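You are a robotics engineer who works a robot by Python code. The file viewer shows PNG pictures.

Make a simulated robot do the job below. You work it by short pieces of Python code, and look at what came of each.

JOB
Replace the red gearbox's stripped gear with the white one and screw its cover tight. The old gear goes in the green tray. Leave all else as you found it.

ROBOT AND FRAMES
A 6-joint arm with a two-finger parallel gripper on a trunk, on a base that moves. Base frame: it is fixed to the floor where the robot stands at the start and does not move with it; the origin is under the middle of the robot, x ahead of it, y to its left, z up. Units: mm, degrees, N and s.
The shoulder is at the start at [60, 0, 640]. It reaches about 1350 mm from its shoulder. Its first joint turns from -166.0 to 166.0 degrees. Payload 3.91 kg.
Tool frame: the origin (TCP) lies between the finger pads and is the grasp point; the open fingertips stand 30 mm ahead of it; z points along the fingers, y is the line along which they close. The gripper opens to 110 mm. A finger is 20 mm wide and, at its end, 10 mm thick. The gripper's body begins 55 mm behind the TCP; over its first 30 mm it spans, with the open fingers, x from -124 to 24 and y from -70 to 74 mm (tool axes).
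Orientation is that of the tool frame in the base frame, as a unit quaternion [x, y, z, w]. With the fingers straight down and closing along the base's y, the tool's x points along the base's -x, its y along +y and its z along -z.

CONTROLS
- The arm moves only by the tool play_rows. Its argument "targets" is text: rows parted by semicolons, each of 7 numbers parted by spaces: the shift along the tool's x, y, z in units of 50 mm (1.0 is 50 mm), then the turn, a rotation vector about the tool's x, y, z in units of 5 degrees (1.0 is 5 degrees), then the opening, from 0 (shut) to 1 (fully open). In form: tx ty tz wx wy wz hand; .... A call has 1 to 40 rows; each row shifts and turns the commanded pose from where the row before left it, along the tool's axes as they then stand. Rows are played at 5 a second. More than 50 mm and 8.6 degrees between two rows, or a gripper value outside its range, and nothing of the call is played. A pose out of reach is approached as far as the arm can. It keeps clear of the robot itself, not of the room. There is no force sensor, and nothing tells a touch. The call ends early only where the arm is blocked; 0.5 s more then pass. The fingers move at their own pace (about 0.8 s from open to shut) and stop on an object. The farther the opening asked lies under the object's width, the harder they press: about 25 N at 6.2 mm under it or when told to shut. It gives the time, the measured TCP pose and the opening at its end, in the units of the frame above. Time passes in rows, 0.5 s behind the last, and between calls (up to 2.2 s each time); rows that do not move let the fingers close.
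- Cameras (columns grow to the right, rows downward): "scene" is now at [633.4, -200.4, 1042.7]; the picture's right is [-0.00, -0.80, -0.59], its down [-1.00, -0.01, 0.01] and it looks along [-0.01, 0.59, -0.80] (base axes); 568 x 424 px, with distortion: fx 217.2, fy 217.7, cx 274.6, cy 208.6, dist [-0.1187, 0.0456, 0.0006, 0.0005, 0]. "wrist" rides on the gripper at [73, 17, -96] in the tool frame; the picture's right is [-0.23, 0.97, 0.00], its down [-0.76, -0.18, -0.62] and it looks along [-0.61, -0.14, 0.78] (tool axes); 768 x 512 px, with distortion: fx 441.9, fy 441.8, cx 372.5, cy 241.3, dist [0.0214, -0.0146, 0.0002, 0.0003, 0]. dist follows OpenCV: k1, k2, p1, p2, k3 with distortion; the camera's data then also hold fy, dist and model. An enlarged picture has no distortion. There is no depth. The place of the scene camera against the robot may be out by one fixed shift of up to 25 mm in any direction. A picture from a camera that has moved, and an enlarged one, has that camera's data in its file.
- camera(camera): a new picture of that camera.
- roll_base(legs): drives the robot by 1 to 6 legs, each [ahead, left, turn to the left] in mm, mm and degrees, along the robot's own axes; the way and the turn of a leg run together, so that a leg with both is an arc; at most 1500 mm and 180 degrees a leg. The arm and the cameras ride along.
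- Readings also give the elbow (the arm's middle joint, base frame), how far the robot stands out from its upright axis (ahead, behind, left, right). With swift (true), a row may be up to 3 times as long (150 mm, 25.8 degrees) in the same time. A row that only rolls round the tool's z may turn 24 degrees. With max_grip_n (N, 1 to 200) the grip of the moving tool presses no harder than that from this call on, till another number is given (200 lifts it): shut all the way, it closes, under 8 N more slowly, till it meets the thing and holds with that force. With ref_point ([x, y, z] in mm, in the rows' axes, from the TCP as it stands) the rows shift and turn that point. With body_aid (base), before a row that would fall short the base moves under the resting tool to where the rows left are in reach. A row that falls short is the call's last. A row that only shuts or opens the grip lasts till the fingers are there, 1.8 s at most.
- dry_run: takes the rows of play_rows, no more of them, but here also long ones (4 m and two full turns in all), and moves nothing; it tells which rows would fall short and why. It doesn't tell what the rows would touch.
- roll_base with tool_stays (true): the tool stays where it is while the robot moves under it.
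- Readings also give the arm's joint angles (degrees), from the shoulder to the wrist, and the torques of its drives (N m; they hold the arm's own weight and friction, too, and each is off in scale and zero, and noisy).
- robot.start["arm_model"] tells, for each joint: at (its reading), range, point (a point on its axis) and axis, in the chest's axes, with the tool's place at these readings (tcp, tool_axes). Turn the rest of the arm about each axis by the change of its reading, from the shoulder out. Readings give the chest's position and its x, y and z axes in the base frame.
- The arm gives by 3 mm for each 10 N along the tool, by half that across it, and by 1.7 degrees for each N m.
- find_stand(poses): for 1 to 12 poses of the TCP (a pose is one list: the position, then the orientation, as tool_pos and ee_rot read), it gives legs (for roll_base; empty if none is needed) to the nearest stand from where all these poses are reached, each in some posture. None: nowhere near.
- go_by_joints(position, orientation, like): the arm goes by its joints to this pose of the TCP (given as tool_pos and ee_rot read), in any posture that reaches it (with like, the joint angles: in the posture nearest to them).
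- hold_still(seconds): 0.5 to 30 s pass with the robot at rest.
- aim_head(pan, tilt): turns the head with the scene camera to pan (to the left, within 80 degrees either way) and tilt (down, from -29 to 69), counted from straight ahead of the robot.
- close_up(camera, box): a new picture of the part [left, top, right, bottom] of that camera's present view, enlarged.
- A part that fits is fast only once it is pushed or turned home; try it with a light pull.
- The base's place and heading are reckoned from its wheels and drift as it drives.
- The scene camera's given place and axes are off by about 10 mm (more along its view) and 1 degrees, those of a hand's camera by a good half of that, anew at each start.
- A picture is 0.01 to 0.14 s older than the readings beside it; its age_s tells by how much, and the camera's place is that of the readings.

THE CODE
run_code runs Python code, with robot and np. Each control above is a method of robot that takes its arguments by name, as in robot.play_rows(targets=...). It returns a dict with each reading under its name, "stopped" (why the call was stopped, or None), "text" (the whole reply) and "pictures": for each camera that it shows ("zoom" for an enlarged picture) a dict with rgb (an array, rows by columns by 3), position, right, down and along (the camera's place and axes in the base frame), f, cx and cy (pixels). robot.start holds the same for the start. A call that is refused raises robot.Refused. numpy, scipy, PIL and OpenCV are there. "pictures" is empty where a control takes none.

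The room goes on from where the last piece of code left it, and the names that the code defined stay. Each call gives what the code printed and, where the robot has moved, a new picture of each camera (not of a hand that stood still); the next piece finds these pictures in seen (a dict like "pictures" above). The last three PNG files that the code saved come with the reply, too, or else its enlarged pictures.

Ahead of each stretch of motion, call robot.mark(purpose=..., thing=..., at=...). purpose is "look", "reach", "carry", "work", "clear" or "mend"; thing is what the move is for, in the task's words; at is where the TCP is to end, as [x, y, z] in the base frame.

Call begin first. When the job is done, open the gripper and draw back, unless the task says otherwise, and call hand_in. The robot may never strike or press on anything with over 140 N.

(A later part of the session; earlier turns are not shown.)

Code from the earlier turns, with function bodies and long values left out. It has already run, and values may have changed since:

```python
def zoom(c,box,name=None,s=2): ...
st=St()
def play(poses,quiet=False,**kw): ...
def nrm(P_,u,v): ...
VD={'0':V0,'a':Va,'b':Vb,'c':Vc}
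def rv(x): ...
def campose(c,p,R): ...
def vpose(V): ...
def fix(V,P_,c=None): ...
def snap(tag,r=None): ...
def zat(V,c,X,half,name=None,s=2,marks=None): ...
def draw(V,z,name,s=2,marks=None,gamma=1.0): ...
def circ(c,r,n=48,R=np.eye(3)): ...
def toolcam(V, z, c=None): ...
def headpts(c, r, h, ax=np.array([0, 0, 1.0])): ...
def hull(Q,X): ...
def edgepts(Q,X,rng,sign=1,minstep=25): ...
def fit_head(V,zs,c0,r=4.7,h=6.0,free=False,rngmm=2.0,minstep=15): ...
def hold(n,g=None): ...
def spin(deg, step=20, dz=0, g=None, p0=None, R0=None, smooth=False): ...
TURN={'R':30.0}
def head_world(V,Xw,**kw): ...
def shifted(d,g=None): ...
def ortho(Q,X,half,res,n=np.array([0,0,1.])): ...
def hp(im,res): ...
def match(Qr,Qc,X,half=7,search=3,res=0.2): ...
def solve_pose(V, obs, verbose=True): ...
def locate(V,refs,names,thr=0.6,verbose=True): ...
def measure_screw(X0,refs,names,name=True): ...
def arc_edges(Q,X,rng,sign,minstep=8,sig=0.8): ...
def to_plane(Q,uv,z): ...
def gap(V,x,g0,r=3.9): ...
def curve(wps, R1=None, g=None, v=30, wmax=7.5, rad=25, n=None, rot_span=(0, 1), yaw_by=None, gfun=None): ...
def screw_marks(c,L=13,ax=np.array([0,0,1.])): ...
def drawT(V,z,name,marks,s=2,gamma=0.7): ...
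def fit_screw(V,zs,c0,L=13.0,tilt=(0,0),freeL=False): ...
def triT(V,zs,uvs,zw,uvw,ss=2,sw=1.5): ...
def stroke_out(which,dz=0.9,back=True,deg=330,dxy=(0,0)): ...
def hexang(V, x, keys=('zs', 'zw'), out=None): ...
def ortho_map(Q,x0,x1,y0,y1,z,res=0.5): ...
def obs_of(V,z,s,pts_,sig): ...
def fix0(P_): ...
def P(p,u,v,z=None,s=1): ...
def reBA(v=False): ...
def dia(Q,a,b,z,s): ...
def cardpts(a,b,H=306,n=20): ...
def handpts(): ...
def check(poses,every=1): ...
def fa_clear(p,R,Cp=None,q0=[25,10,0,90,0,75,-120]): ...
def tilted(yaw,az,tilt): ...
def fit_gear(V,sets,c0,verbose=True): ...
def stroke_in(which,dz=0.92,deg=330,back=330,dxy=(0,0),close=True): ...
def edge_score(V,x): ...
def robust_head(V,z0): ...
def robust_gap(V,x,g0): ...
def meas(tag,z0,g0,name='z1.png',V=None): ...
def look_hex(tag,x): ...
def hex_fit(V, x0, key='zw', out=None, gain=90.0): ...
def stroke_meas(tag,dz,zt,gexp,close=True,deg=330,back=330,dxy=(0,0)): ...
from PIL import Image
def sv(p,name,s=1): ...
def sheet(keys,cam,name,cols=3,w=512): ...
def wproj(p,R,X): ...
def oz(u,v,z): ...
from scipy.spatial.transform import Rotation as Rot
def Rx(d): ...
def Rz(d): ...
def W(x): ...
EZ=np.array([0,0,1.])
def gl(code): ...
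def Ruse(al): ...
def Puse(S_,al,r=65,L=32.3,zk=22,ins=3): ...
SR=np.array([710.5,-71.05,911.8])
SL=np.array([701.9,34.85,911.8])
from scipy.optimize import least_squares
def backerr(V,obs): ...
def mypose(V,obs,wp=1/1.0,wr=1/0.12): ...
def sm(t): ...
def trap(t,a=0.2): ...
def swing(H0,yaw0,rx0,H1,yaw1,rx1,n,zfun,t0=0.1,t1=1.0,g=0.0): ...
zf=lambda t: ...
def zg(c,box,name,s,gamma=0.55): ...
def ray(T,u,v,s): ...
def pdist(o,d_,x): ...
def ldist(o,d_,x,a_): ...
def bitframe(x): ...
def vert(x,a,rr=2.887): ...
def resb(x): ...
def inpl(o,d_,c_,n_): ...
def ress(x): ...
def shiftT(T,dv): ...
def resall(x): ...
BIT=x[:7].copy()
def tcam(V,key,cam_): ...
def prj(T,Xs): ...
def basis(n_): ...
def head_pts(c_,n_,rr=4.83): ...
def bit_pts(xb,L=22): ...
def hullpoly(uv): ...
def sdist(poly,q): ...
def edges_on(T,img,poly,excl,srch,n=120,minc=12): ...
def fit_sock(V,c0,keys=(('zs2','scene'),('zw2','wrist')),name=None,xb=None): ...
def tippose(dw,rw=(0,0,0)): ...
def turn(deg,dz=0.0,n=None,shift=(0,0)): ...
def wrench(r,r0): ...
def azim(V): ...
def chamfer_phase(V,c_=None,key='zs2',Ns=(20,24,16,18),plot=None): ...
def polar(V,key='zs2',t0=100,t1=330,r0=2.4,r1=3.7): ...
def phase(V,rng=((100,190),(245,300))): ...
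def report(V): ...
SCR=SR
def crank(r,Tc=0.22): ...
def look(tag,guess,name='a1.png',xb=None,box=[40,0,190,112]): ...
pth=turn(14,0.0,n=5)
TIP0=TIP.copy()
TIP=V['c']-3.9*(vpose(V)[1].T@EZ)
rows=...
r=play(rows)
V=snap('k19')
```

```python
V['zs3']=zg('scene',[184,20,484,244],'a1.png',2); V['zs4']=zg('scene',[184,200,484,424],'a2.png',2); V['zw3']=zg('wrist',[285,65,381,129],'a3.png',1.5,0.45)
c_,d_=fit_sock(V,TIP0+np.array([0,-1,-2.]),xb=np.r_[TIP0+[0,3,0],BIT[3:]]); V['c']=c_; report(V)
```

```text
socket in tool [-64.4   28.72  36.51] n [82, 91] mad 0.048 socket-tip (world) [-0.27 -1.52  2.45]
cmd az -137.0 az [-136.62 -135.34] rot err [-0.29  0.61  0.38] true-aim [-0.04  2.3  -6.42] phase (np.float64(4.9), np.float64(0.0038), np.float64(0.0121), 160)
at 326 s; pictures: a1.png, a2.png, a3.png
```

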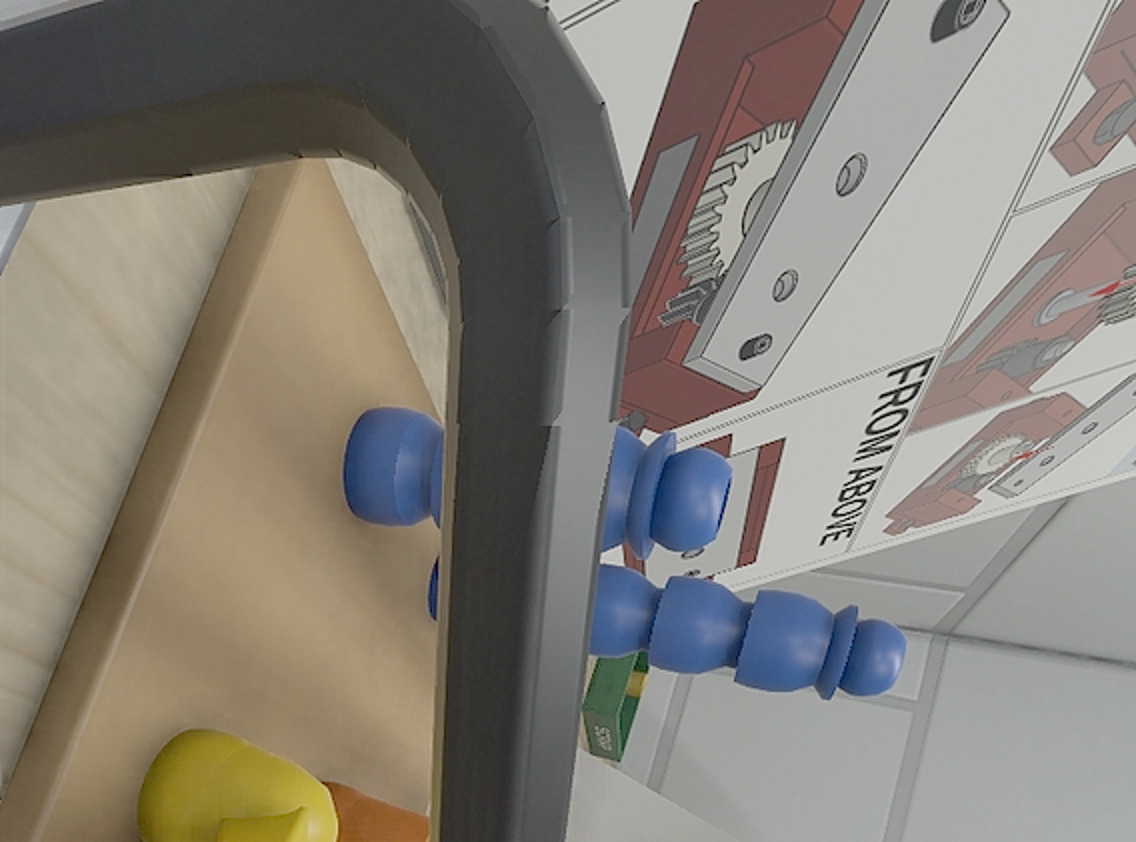

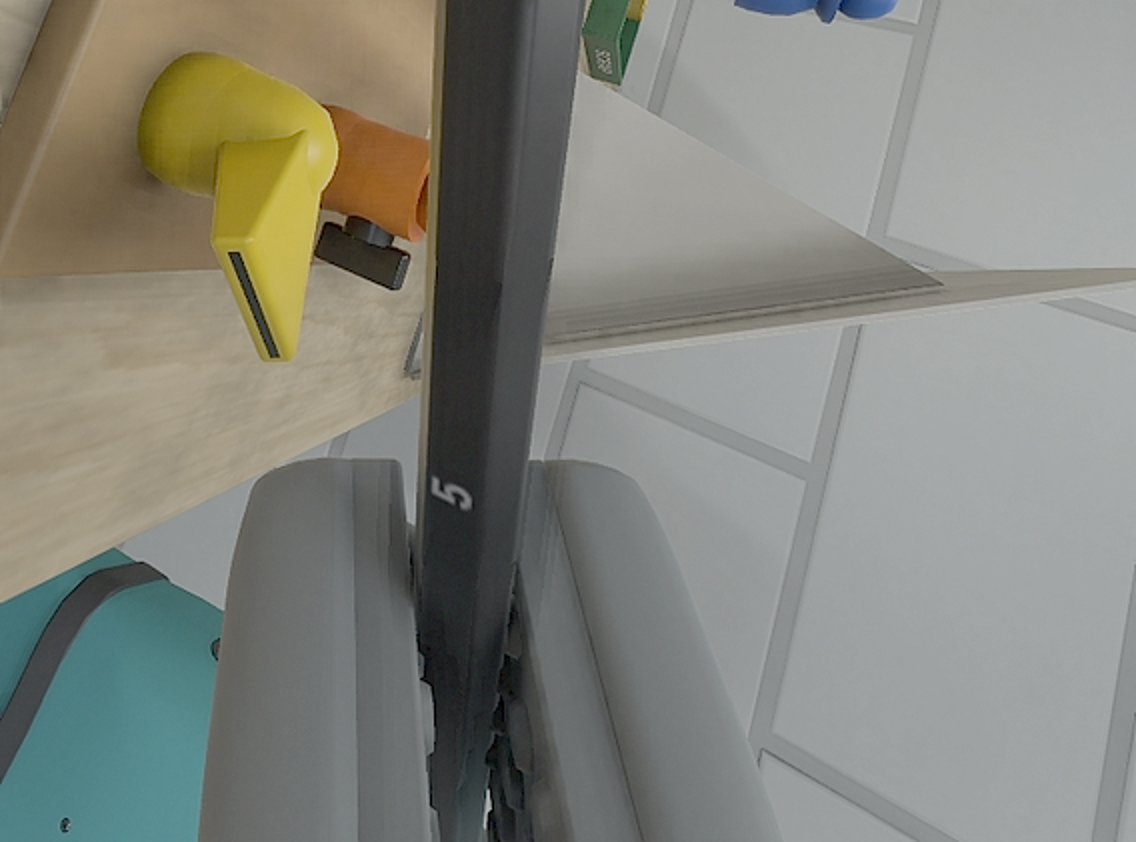

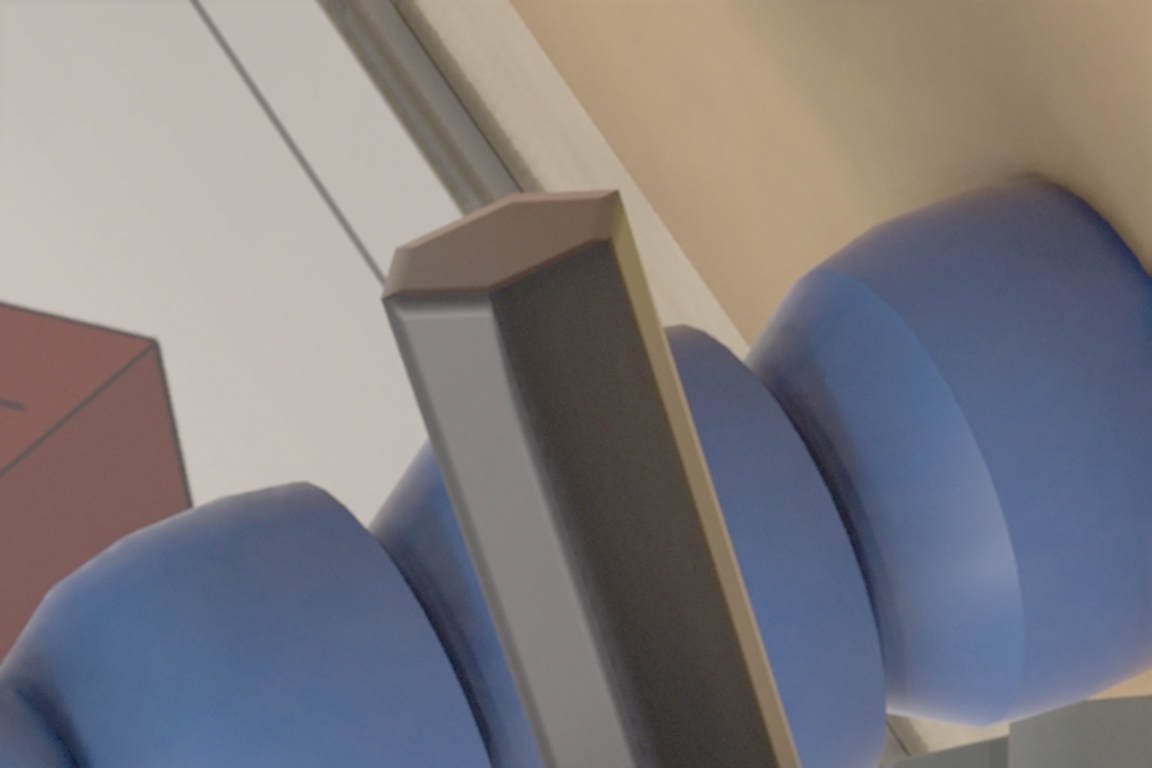

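```python
LB,LH=32.0,91.6
def kpt(xb,loc): return xb[:3]+bitframe(xb)@np.asarray(loc,float)
def hv(a,xx): return [xx,2.887*np.sin(np.radians(a)),LB+2.887*np.cos(np.radians(a))]   # a=0 top corner, -60/-120 on the -t side
def fit_key(V,bit_e,han_e,end_v,bit_v=(),x0=None,c=None):
    Tc={}
    def T_(k): 
        if k not in Tc: Tc[k]=tcam(V,k,'scene' if k[1]=='s' else 'wrist')
        return Tc[k]
    sc=lambda k: 2 if k[1]=='s' else 1.5
    def rs(xb):
        B=bitframe(xb); o=[]
        for k,a,uv in bit_e: o.append(ldist(*ray(T_(k),*uv,sc(k)),vert(xb,a,2.85),B[:,2]))
        for k,a,uv in han_e: o.append(ldist(*ray(T_(k),*uv,sc(k)),kpt(xb,hv(a,0)),B[:,0]))
        for k,a,uv in end_v: o+=list(0.5*pdist(*ray(T_(k),*uv,sc(k)),kpt(xb,hv(a,LH))))
        for k,a,uv in bit_v: o+=list(pdist(*ray(T_(k),*uv,sc(k)),vert(xb,a,2.85)))
        return np.array(o)
    s_=least_squares(rs,BIT[:6] if x0 is None else x0,loss='soft_l1',f_scale=0.1); xb=s_.x
    Bw=vpose(V)[1]@bitframe(xb)
    print('key in tool',np.round(xb,2),'res',np.round(s_.fun,2))
    print('bit axis world',np.round(np.degrees(Bw[:2,2]),2),'handle elev',round(np.degrees(Bw[2,0]),2),'roll',round(np.degrees(Bw[2,1]),2),'az',round(np.degrees(np.arctan2(Bw[1,0],Bw[0,0])),2))
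    g_=kpt(xb,[65,0,LB]); print('handle at grip',np.round(g_,2))
    if c is not None: print('socket-tip',np.round(vpose(V)[1]@(c-xb[:3]),2))
    return xb
bit_e=[('zs2',-180,(725,207)),('zs2',-180,(1090,93)),('zs2',-120,(580,266)),('zs2',-120,(1098,111)),('zs2',0,(705,486)),('zs2',0,(1100,423)),('zs2',-60,(1110,297)),
 ('zw2',60,(400,404)),('zw2',60,(115,590)),('zw2',0,(430,403)),('zw2',0,(120,622)),('zw2',-120,(515,533)),('zw2',-120,(182,748))]
han_e=[('zs3',180,(447,330)),('zs3',180,(427,835)),('zs3',0,(626,320)),('zs3',0,(568,835)),('zs3',-60,(556,320)),('zs4',0,(530,440)),('zs4',180,(420,440)),('zw3',0,(540,760)),('zw3',180,(797,760))]
end_v=[('zw3',0,(383,296)),('zw3',-60,(492,291)),('zw3',-120,(610,238)),('zw3',180,(619,190)),('zw3',120,(515,193)),('zw3',60,(399,247))]
xb=fit_key(V,bit_e,han_e,end_v,c=V['c'])
```

```text
key in tool [-64.48  30.44  37.84  -1.    -1.92   0.94] res [ 0.05 -0.04  0.12 -0.04  0.   -0.05 -0.02  0.04  0.11 -0.36  0.14 -0.03 -0.12  0.08 -0.08 -0.04  0.1  -0.01 -0.08 -0.02  0.1   0.09 -0.01 -0.02 -0.01  0.01
 -0.04 -0.    0.03 -0.01  0.01  0.02 -0.01  0.01 -0.02 -0.04 -0.01 -0.01 -0.04 -0.01]
bit axis world [2.91 1.25] handle elev 2.95 roll -1.14 az -135.66
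handle at grip [-0.6   0.05 22.18]
socket-tip [-0.23  0.18  2.15]
at 326 s; pictures: none, as the robot has not moved
```

```python
BIT[:6]=xb; TIP=xb[:3].copy()
robot.mark(purpose='work',thing='hex key out of right cover screw',at=list(np.round(st.p+[4,-4,3],0)))
rows=[(*tippose([0.1*t,2.0*t,dz],[0,0,6*t]),0.0) for t,dz in [(0.35,-0.7),(0.7,-0.7),(1,0),(1,1.5)]]
r=play(rows)
V=snap('k20')
V['zs2']=zg('scene',[40,0,220,134],'a1.png',2); V['zw2']=zg('wrist',[430,240,526,304],'a2.png',1.5,0.45)
```

```text
t 327.7 pos [655.2, -108.8, 962.1] err [-0.96 -0.26 -1.95] rot err [0.25, -0.06, -0.29] w 4.2 q [-79.3, -13.2, 0.0, 125.3, -49.5, 103.2, 35.3] tq [1.71, -15.25, 0.57, -28.95, -0.75, 0.43, 0.28] stopped None
view k20 cam-based tool [ 655.51 -108.82  960.9 ] minus cmd [-0.65 -0.28 -3.15] rot [ 0.14 -0.1  -0.32]
at 328 s; pictures: scene, wrist, a1.png, a2.png
```

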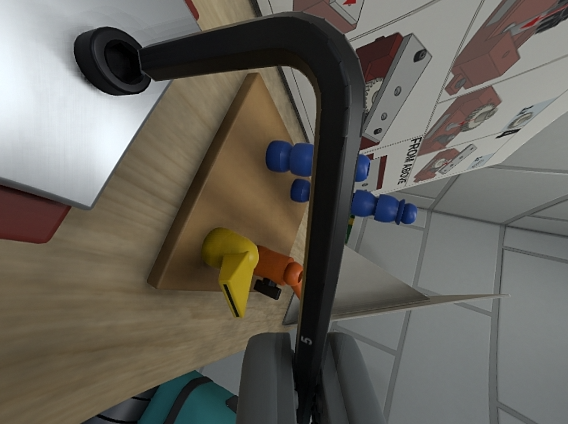

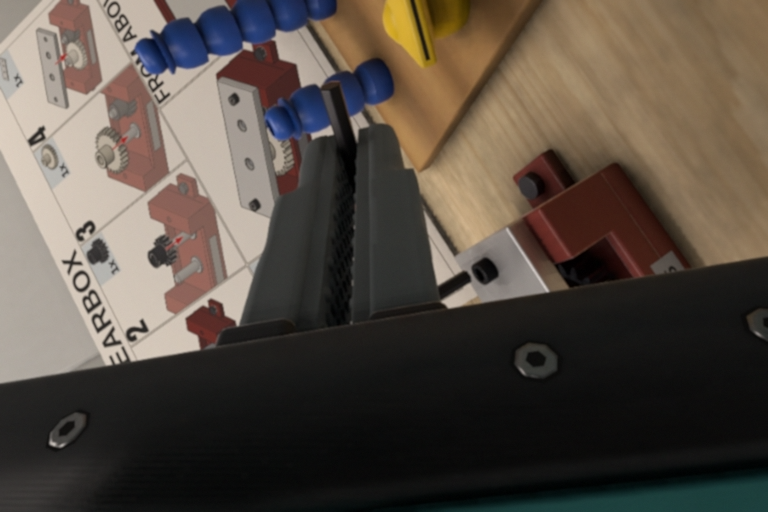

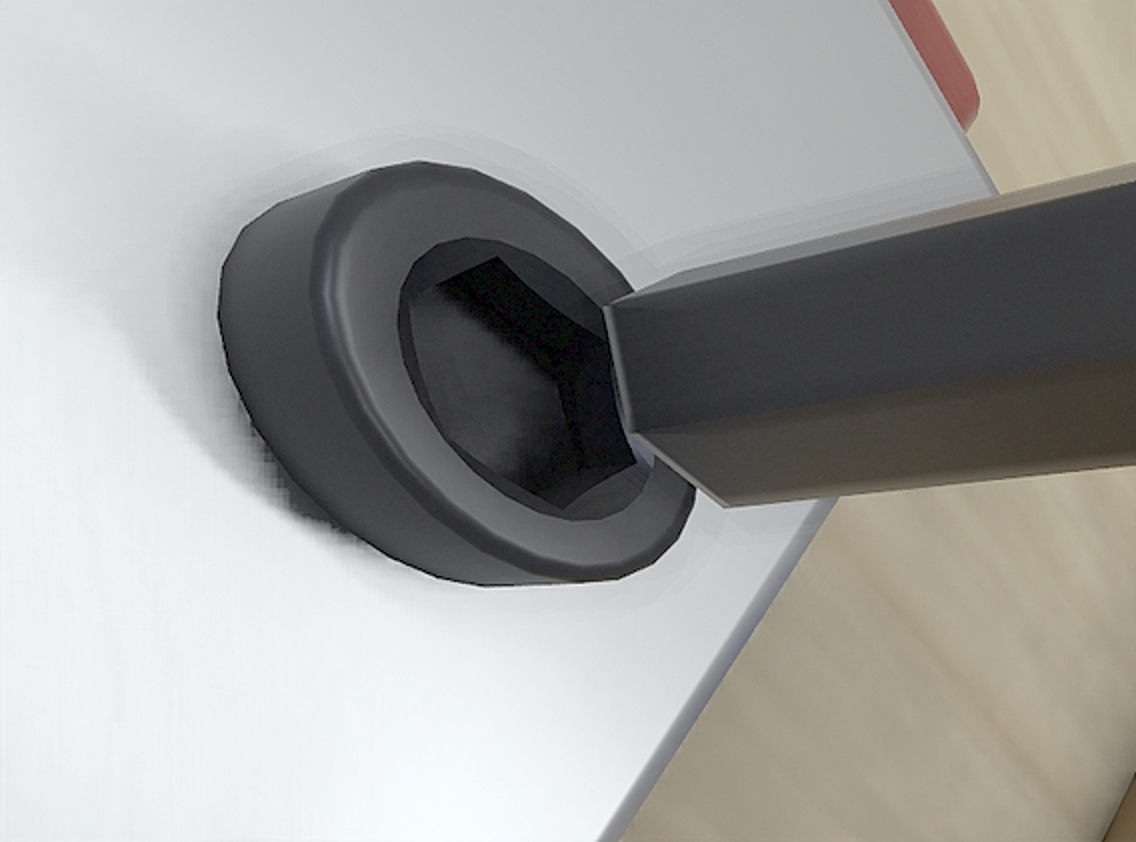

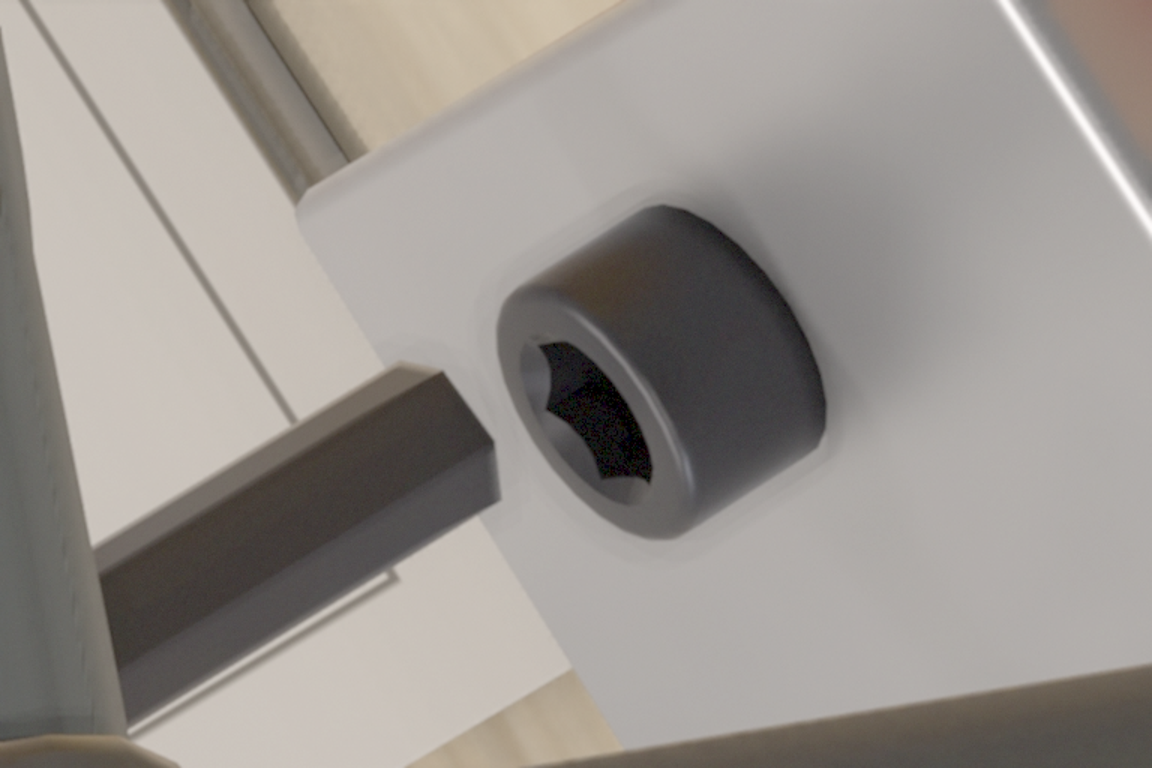

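```python
AM=robot.start['arm_model']; AX=np.array(AM['axis'],float); PT=np.array(AM['point'],float); QA=np.array(AM['at'],float); JJ=[0,1,3,4,5,6]
def chain(q6):
    Rr=np.eye(3); tt=np.zeros(3); out=[]
    for j,qq in zip(JJ,q6):
        a_=Rr@AX[j]; p_=Rr@PT[j]+tt
        Rj=Rot.from_rotvec(a_/np.linalg.norm(a_)*np.radians(qq-QA[j])).as_matrix(); Rr=Rj@Rr; tt=Rj@(tt-p_)+p_
        out.append((a_,p_/1000,Rr.copy()))
    return out,(Rr@np.array(AM['tcp'])+tt)/1000,Rr@np.array(AM['tool_axes']).T
def regr(q6):
    ch,_,_=chain(q6); A=np.zeros((6,6+3*5))
    for i in range(6):
        A[i,i]=1
        for l in range(max(i,1),6):
            for k in range(3): A[i,6+3*(l-1)+k]=ch[i][0]@np.cross(ch[l][2][:,k],[0,0,9.81])
    return A
FREE=[([-29.4,-19.0,97.7,-0.1,101.3,39.9],[1.04,-7.53,-29.45,0.0,-0.27,0.25]),([32.4,10.1,90.4,3.1,78.0,25.4],[1.18,-53.87,-30.49,0.07,-0.25,0.22]),([32.5,11.9,93.6,3.0,72.9,26.5],[1.16,-54.97,-31.19,0.08,-0.34,0.18]),([32.6,11.1,88.9,2.9,78.4,26.7],[1.57,-55.66,-31.93,0.18,-0.22,0.21]),([-47.5,-14.8,117.5,2.0,79.4,-47.3],[1.3,-15.21,-30.95,0.12,-0.24,0.16]),([-65.4,-34.3,138.4,-62.1,46.3,-9.1],[1.47,11.86,-32.8,-0.69,-0.34,0.31]),([-66.7,-33.9,138.9,-63.3,48.4,-6.6],[1.5,11.73,-32.22,-0.73,-0.4,0.25]),([-66.4,-33.7,139.1,-63.5,48.1,-6.4],[1.57,11.78,-31.88,-0.74,-0.35,0.3]),([-79.3,-13.2,125.3,-49.5,103.2,35.3],[1.71,-15.25,-28.95,-0.75,0.43,0.28])]
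SG=np.array([0.2,0.5,0.5,0.06,0.06,0.04])
def fitgrav():
    global GP
    GP=[]
    for i in range(6):
        A=np.array([regr(q)[i] for q,_ in FREE]); b_=np.array([t[i] for _,t in FREE])
        pri=np.r_[[1/2.]*6,[1/5.]*3,[1/5.]*3,[1/0.05]*3,[1/0.1]*3,[1/0.1]*3]
        GP.append(np.linalg.lstsq(np.r_[A/SG[i],np.diag(pri)],np.r_[b_/SG[i],np.zeros(21)],rcond=None)[0])
def grav(q): A=regr(q); return np.array([A[i]@GP[i] for i in range(6)])
fitgrav()
for q,t in FREE: print(np.round(np.array(t)-grav(q),2))
def wr2(q,t,quiet=False):
    ch,tcp,Rt=chain(q); x_=tcp+Rt@TIP0/1000; dt=np.array(t)-grav(q)
    J=np.array([np.r_[np.cross(a_,x_-p_),a_] for a_,p_,_ in ch]); lam=np.r_[[1/30]*3,1/0.15,1/0.15,1/2]
    A=np.r_[J/SG[:,None],np.diag(lam)]; w_=np.linalg.lstsq(A,np.r_[dt/SG,np.zeros(6)],rcond=None)[0]; sd=np.sqrt(np.diag(np.linalg.inv(A.T@A)))
    a_=Rt[:,0].copy(); a_[2]=0; a_/=np.linalg.norm(a_); t_=np.cross(EZ,a_)
    print('dt',np.round(dt,2),'F(al,t,z)',np.round([w_[:3]@a_,w_[:3]@t_,w_[2]],1),'M',np.round([w_[3:]@a_,w_[3:]@t_],2),'Tcw',round(-w_[5],2),'+-',round(sd[5],2)); return w_
LOAD=[([-66.2,-33.7,139.4,-63.8,47.6,-5.9],[1.47,10.81,-30.98,-0.68,0.0,0.21]),([-69.7,-32.5,138.9,-65.1,54.6,-0.4],[2.19,10.6,-30.57,-0.69,-0.04,0.22]),([-72.0,-31.4,138.5,-65.6,59.5,3.4],[1.83,9.62,-28.96,-0.28,0.07,0.26]),([-74.8,-29.3,137.3,-64.9,66.9,8.0],[1.36,5.07,-30.17,-0.59,0.08,0.31]),([-78.5,-24.8,134.8,-62.1,79.5,16.6],[1.08,2.56,-27.38,0.07,-0.25,0.32]),([-80.2,-19.0,131.0,-57.2,92.1,26.2],[-0.29,-4.91,-27.75,0.31,-0.56,0.32]),([-79.8,-14.4,127.5,-51.8,100.2,33.4],[0.01,-8.89,-28.04,0.28,-1.02,0.42]),([-78.1,-9.5,123.3,-44.8,108.2,41.7],[-0.11,-14.32,-28.78,0.12,-1.25,0.51]),([-78.6,-11.1,123.8,-46.6,106.1,38.2],[1.19,-26.28,-33.17,-1.92,2.26,0.66])]
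for q,t in LOAD: wr2(q,t)
```

```text
[-0.3   0.15  0.08 -0.01 -0.01  0.04]
[-0.11 -0.28  0.73 -0.04  0.02  0.02]
[-0.13  0.69 -0.23 -0.02 -0.06 -0.02]
[ 0.28 -0.44 -0.69  0.07  0.06  0.01]
[-0.1  -0.07  0.12 -0.   -0.   -0.04]
[ 0.01 -0.21 -0.48  0.01  0.06  0.02]
[ 0.04 -0.   -0.04 -0.   -0.06 -0.04]
[ 0.11  0.22  0.27 -0.01 -0.01  0.02]
[ 0.21 -0.05  0.24 -0.    0.01 -0.01]
dt [ 0.01 -0.81  1.16  0.05  0.33 -0.08] F(al,t,z) [ 1.5 -2.  -0.2] M [0.11 0.  ] Tcw 0.06 +- 0.16
dt [ 0.72  0.33  1.27  0.09  0.19 -0.07] F(al,t,z) [ 1.1  1.5 -1.7] M [-0.04  0.11] Tcw -0.18 +- 0.16
dt [ 0.35  0.59  2.64  0.53  0.22 -0.03] F(al,t,z) [ 0.7 -0.  -3.2] M [0.01 0.15] Tcw 0.08 +- 0.16
dt [-0.12 -1.45  1.05  0.25  0.14  0.02] F(al,t,z) [ 2.  -1.9  0.1] M [0.01 0.2 ] Tcw -0.1 +- 0.16
dt [-0.42  1.58  3.08  0.92 -0.36  0.03] F(al,t,z) [-1.2 -1.  -4.7] M [0.07 0.18] Tcw 0.26 +- 0.17
dt [-1.79  1.76  1.91  1.13 -0.84  0.03] F(al,t,z) [-1.5 -4.6 -4. ] M [0.06 0.19] Tcw 0.39 +- 0.17
dt [-1.49  4.23  1.11  1.05 -1.42  0.13] F(al,t,z) [-4.9 -5.1 -5.7] M [0.13 0.06] Tcw 0.86 +- 0.17
dt [-1.6   6.01 -0.06  0.82 -1.77  0.22] F(al,t,z) [-6.2 -7.9 -5.6] M [0.31 0.  ] Tcw 1.25 +- 0.17
dt [-0.3  -8.07 -4.19 -1.2   1.79  0.38] F(al,t,z) [ 6.3  1.2 11.8] M [-0.41  0.14] Tcw -0.54 +- 0.17
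at 328 s; pictures: none, as the robot has not moved
```

```python
z_=zg('wrist',[620,215,728,287],'a1.png',1.2,0.8)
V['zs3']=zg('scene',[184,20,484,244],'b1.png',2); V['zs4']=zg('scene',[184,200,484,424],'b2.png',2); V['zw3']=zg('wrist',[285,65,381,129],'a3.png',1.5,0.45)
sheet(['k15','k16','k17','k18','k7','k20'],'wrist','a2.png',cols=2,w=768)
print(TURN)
```

```text
{'R': 1645.0, 'L': 1545}
at 328 s; pictures: b2.png, a3.png, a2.png
```

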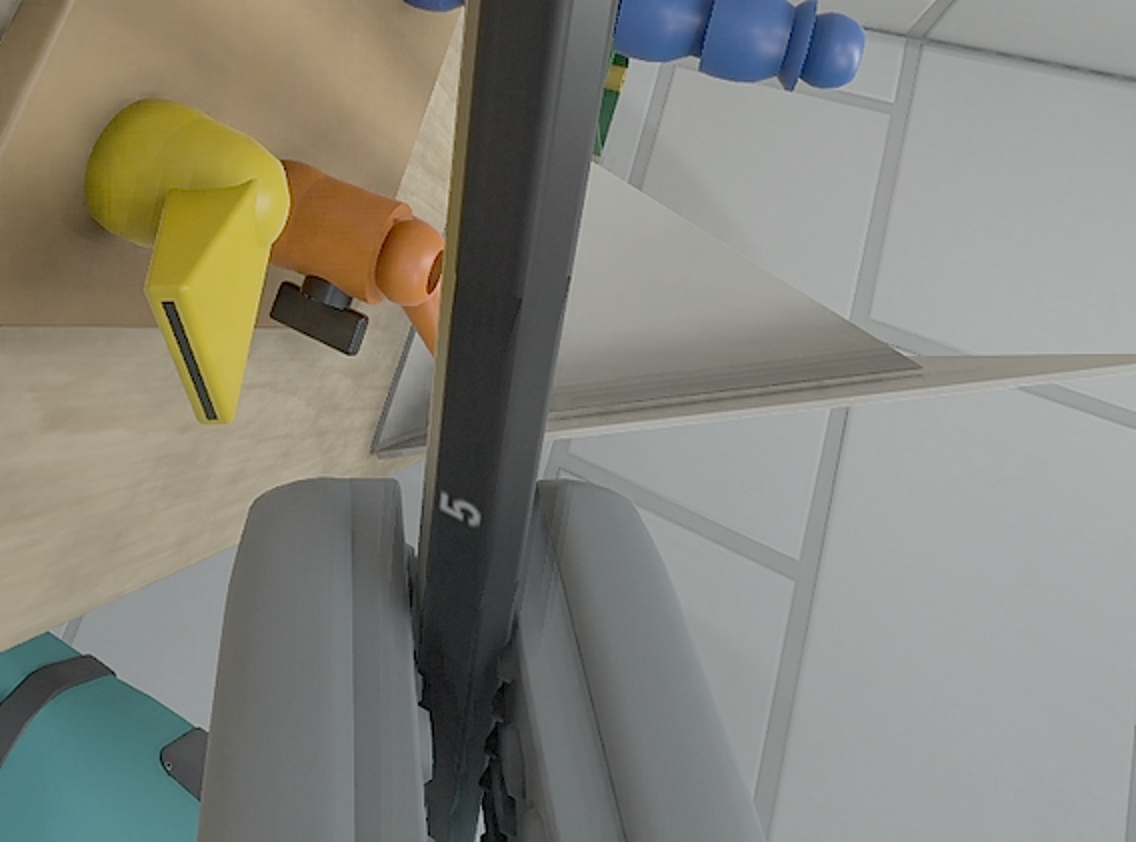

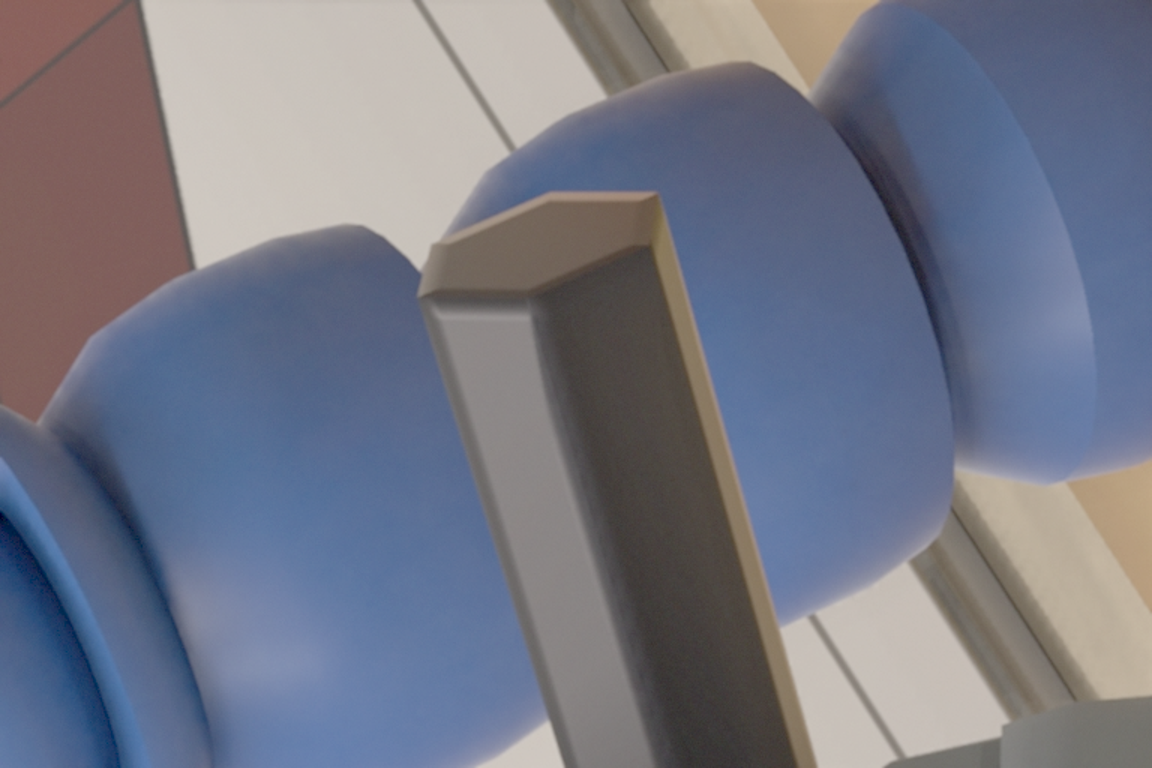

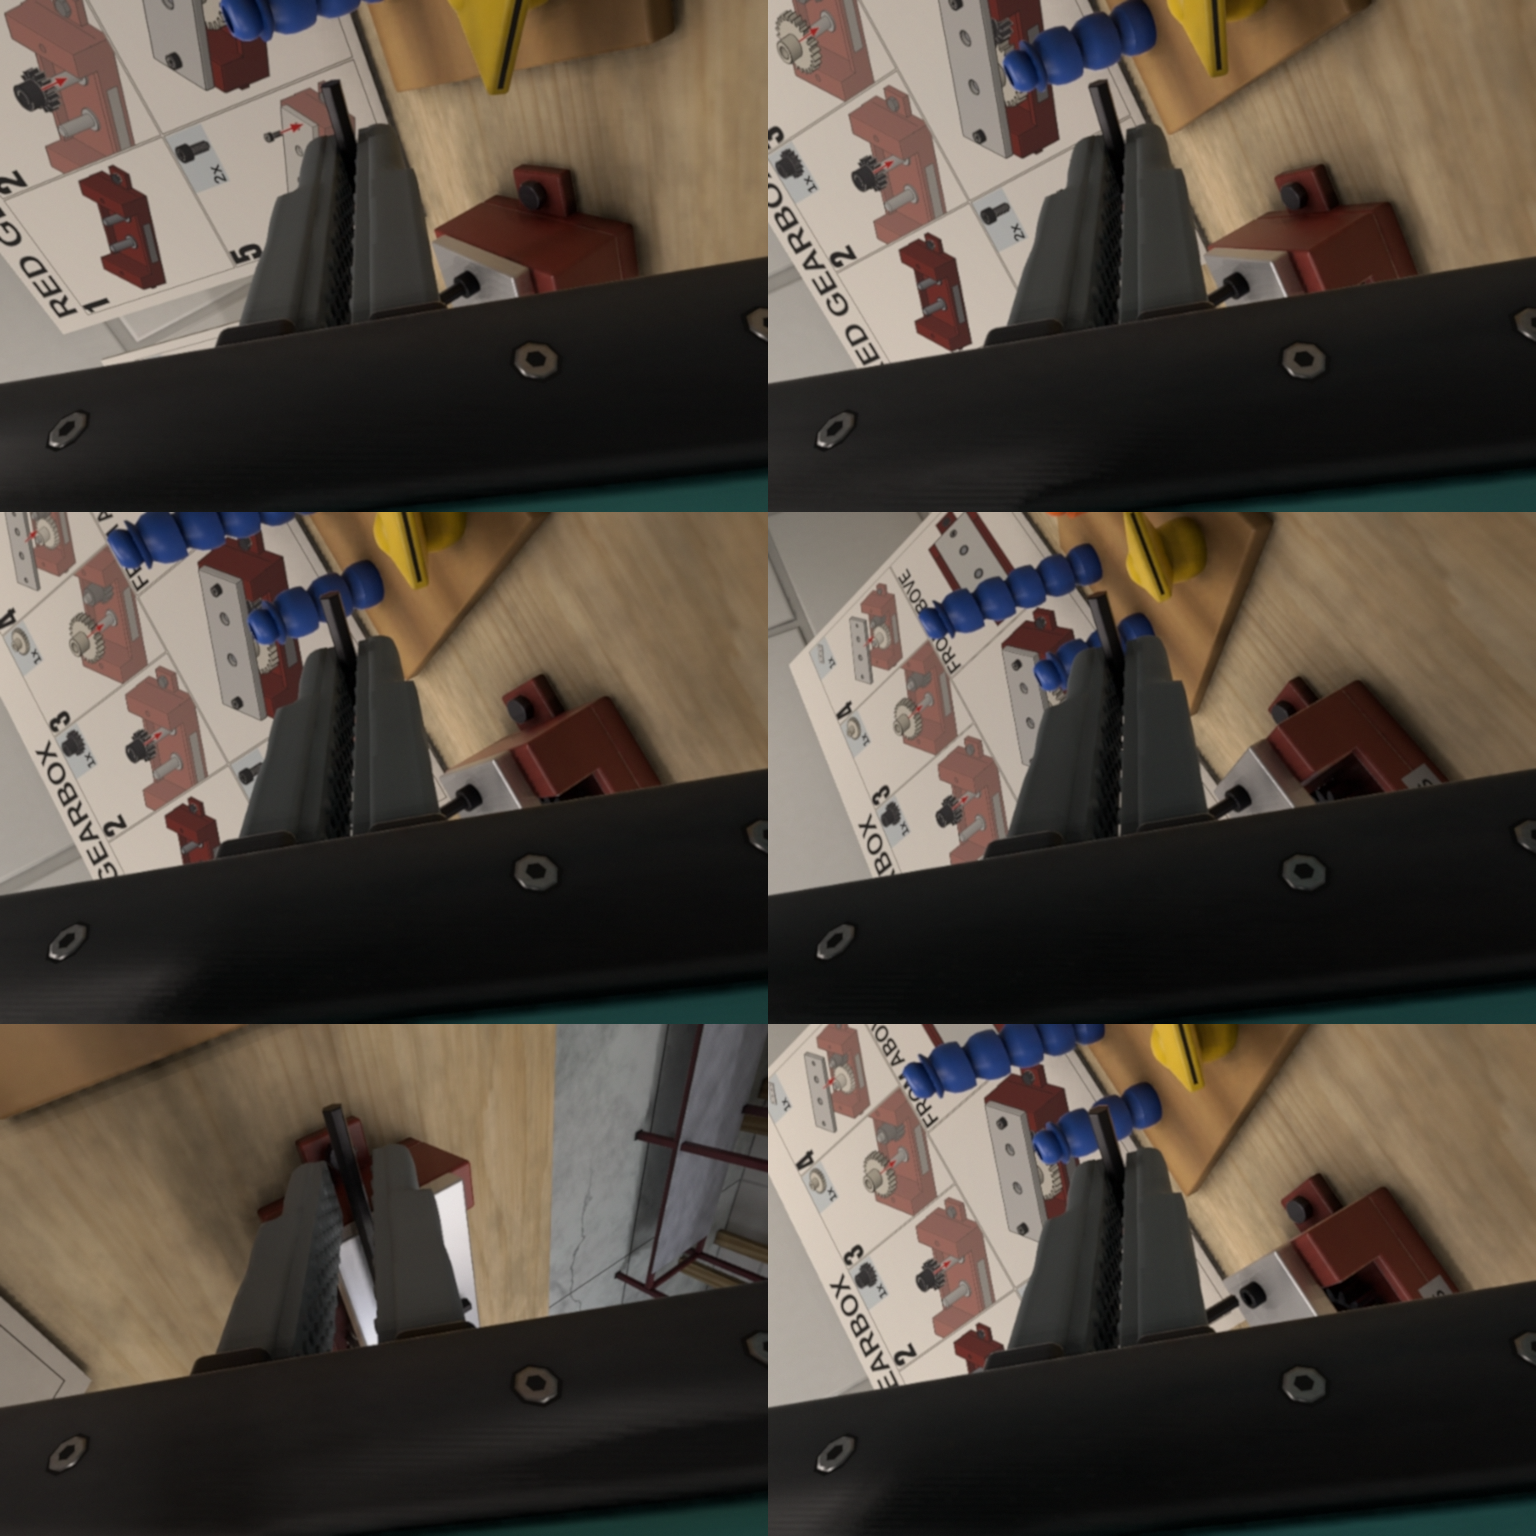

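```python
bit_v=[('zs2',-120,(602,307)),('zs2',-60,(631,432)),('zs2',0,(724,507)),('zs2',-180,(683,270)),('zw2',60,(398,362)),('zw2',0,(444,371)),('zw2',-60,(493,441)),('zw2',-120,(501,499))]
bit_e=[('zs2',-180,(1130,163)),('zs2',-120,(1130,183)),('zs2',0,(1130,466)),('zs2',-60,(1130,352)),('zw2',60,(92,545)),('zw2',0,(98,573)),('zw2',-120,(128,732))]
han_e=[('zs4',0,(616,5)),('zs4',0,(545,440)),('zs4',180,(458,5)),('zs4',180,(427,440)),('zw3',0,(562,760)),('zw3',180,(820,760))]
end_v=[('zw3',0,(417,295)),('zw3',-60,(528,294)),('zw3',-120,(649,245)),('zw3',180,(658,192)),('zw3',120,(551,192)),('zw3',60,(432,245))]
xb=fit_key(V,bit_e,han_e,end_v,bit_v)
BIT[:6]=xb; TIP=xb[:3].copy()
c_,d_=fit_sock(V,TIP-4*(vpose(V)[1].T@EZ),name='a1.png'); V['c']=c_; report(V)
OFF2=-(SR-vpose(V)[1]@c_-st.p); print(OFF2)
```

```text
key in tool [-65.04  28.88  39.09  -2.8   -1.16  -1.38] res [ 0.03  0.06 -0.02  0.07 -0.03 -0.11  0.12  0.34  0.3   0.05  0.11  0.02 -0.03 -0.03 -0.03 -0.01 -0.03 -0.08 -0.02  0.   -0.05 -0.01 -0.01 -0.03 -0.01 -0.02
 -0.02 -0.01 -0.   -0.02 -0.    0.   -0.09  0.05  0.05 -0.02  0.02  0.07 -0.07  0.04  0.04  0.    0.01 -0.04  0.08 -0.04 -0.04 -0.07 -0.03 -0.06 -0.01 -0.05
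 -0.09 -0.02 -0.09]
bit axis world [ 2.96 -0.78] handle elev 1.43 roll -2.7 az -132.67
handle at grip [-0.7   0.02 22.46]
socket in tool [-65.16  33.16  40.02] n [29, 45] mad 0.114 socket-tip (world) [-0.94  0.96 -4.17]
cmd az -131.0 az [-131.32 -130.88] rot err [ 0.14 -0.1  -0.32] true-aim [-2.17  0.68 -3.28] phase (np.float64(3.8), np.float64(0.0143), np.float64(0.0161), 49)
[ 2.17 -0.68  3.28]
at 328 s; pictures: a1.png
```

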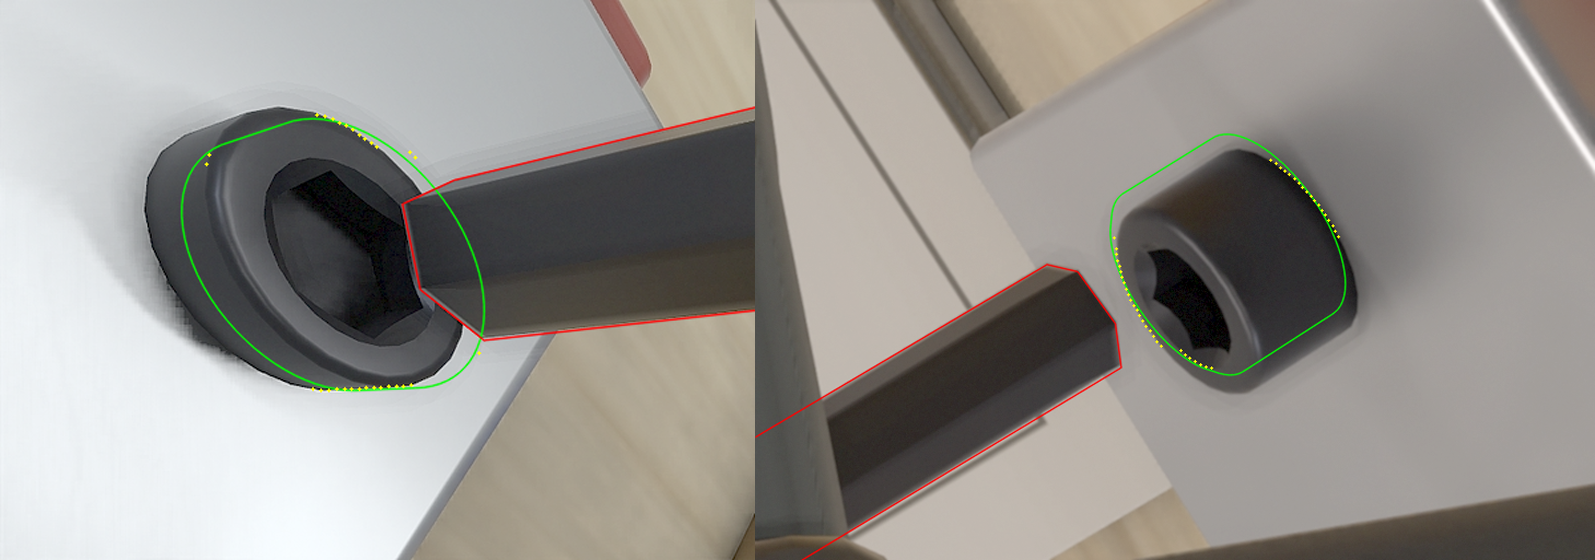

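```python
import io,contextlib
def fit_sock2(V,c0,name='a1.png',xb=None):
    c_=c0
    with contextlib.redirect_stdout(io.StringIO()):
        for _ in range(3): c_,d_=fit_sock(V,c_,xb=xb)
    return fit_sock(V,c_,name=name,xb=xb)
c_,d_=fit_sock2(V,c_+vpose(V)[1].T@np.array([-1,1,0.])); V['c']=c_; report(V)
OFF2=-(SR-vpose(V)[1]@c_-st.p); print(OFF2)
def keypose(S_,al,h,off,rbias=(0.2,-0.1,-0.2)):
    Bw=Rz(al); R_=Rot.from_rotvec(-np.radians(rbias)).as_matrix()@Bw@bitframe(BIT).T
    return S_+[0,0,h]+off-R_@TIP,R_
def keypath(S0,a0,S1,a1,h0,h1,hmid,off,n):
    p0_,R0_=keypose(S0,a0,h0,off); dp=st.p+st.R@TIP-(p0_+R0_@TIP); dR=Rot.from_matrix(st.R@R0_.T).as_rotvec(); out=[]
    for i in range(1,n+1):
        t=i/n; s_=float(trap((t-0.06)/0.9,0.25)); h=h0+(h1-h0)*t+hmid*min(1,np.sin(np.pi*t)*1.6)
        p_,R_=keypose(S0+(S1-S0)*s_,a0+(a1-a0)*s_,h,off); tip=p_+R_@TIP+dp*(1-s_); R_=Rot.from_rotvec(dR*(1-s_)).as_matrix()@R_
        out.append((tip-R_@TIP,R_,0.0))
    return out
pth=keypath(SR,-132.7,SL,-58.5,4.2,4.0,7,np.array([0.6,0.0,2.9]),16)
for p_,R_,_ in pth[::2]: print(np.round(p_),np.round(p_+R_@TIP,1))
check(pth)
```

```text
socket in tool [-65.04  33.39  38.57] n [96, 120] mad 0.071 socket-tip (world) [-2.04  1.77 -3.64]
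cmd az -131.0 az [-131.32 -129.67] rot err [ 0.14 -0.1  -0.32] true-aim [-1.06 -0.13 -3.81] phase (np.float64(4.7), np.float64(0.0026), np.float64(0.0121), 177)
[1.06 0.13 3.81]
[ 656. -109.  966.] [713.3 -72.5 921.2]
[ 658. -107.  970.] [712.8 -66.7 925.2]
[ 665. -101.  970.] [711.1 -50.2 926. ]
[676. -91. 969.] [709.1 -30.3 925.9]
[689. -77. 968.] [707.1 -10.5 925.9]
[703. -60. 968.] [705.1   9.4 925.8]
[715. -41. 967.] [703.3  27.2 925. ]
[720. -32. 963.] [702.5  34.7 920.9]
min clearance forearm, upper arm, hand [233.77 108.81  87.93] 
q min [-80.88 -26.47   0.   124.96 -68.82  30.83  -7.42] 
q max [-65.69 -13.39   0.   135.43 -49.91 103.1   34.36]
at 328 s; pictures: a1.png
```

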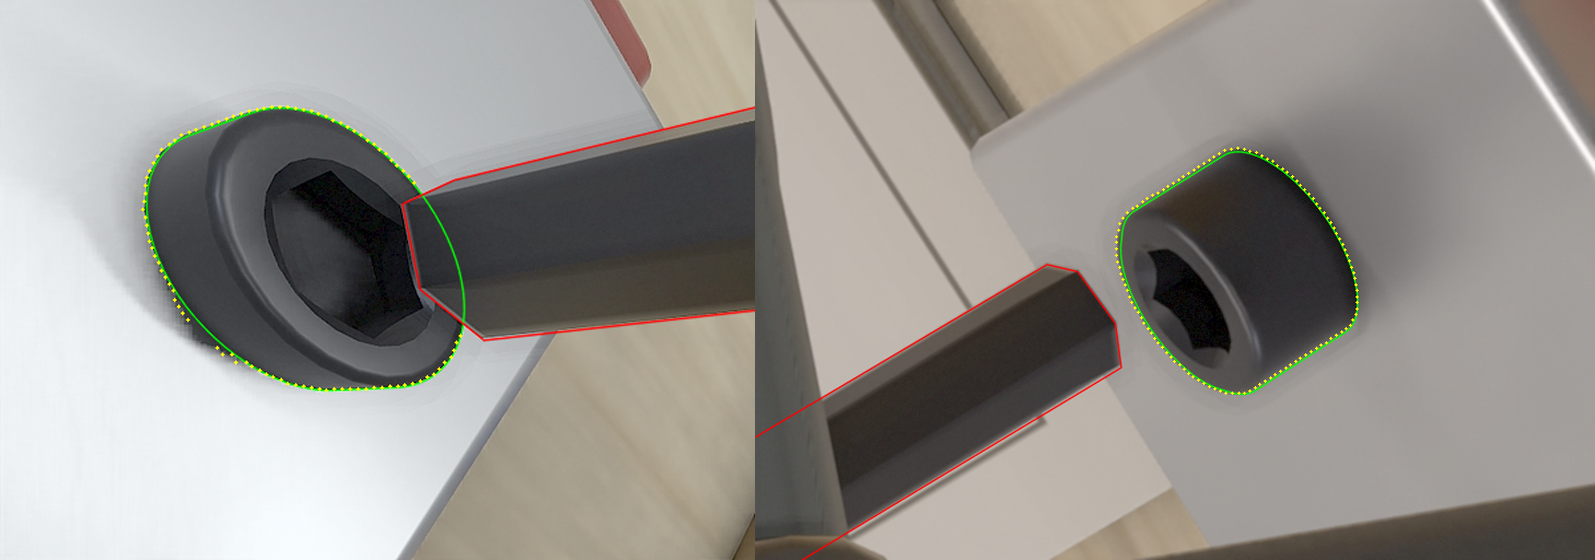

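```python
robot.mark(purpose='work',thing='left cover screw',at=list(np.round(pth[-1][0]-[0,0,8],0)))
r=play(pth); SCR=SL
FREE.append(([r['joint angles'][j] for j in JJ],[r['joint torques'][j] for j in JJ]))
def look(tag,guess,name='a1.png',xb=None,box=[0,15,150,127]):
    V=snap(tag)
    V['zs2']=zoom('scene',box); V['zw2']=zoom('wrist',[430,240,526,304])
    c_,d_=fit_sock2(V,guess,name=name,xb=xb); V['c']=c_; V['d']=d_
    return V
V=look('l1',TIP-4*(st.R.T@EZ)); report(V)
Image.fromarray(polar(V,t0=110,t1=340)).save('a2.png')
```

```text
t 331.6 pos [719.8, -30.9, 960.5] err [-0.69  1.07 -0.66] rot err [-0.17, -0.21, -0.04] w 4.2 q [-66.3, -26.2, 0.0, 135.5, -69.2, 31.5, -6.4] tq [1.13, 0.75, 0.07, -32.33, -0.41, -0.32, 0.3] stopped None
view l1 cam-based tool [720.61 -32.54 959.66] minus cmd [ 0.11 -0.57 -1.51] rot [-0.08 -0.34 -0.1 ]
socket in tool [-64.75  32.55  40.98] n [33, 115] mad 0.041 socket-tip (world) [ 0.14 -0.19 -4.13]
cmd az -56.89 az [-56.99 -59.17] rot err [-0.08 -0.34 -0.1 ] true-aim [-1.11  0.22 -2.57] phase (np.float64(1.3), np.float64(0.0034), np.float64(0.0108), 68)
at 332 s; pictures: scene, wrist, a1.png, a2.png
```

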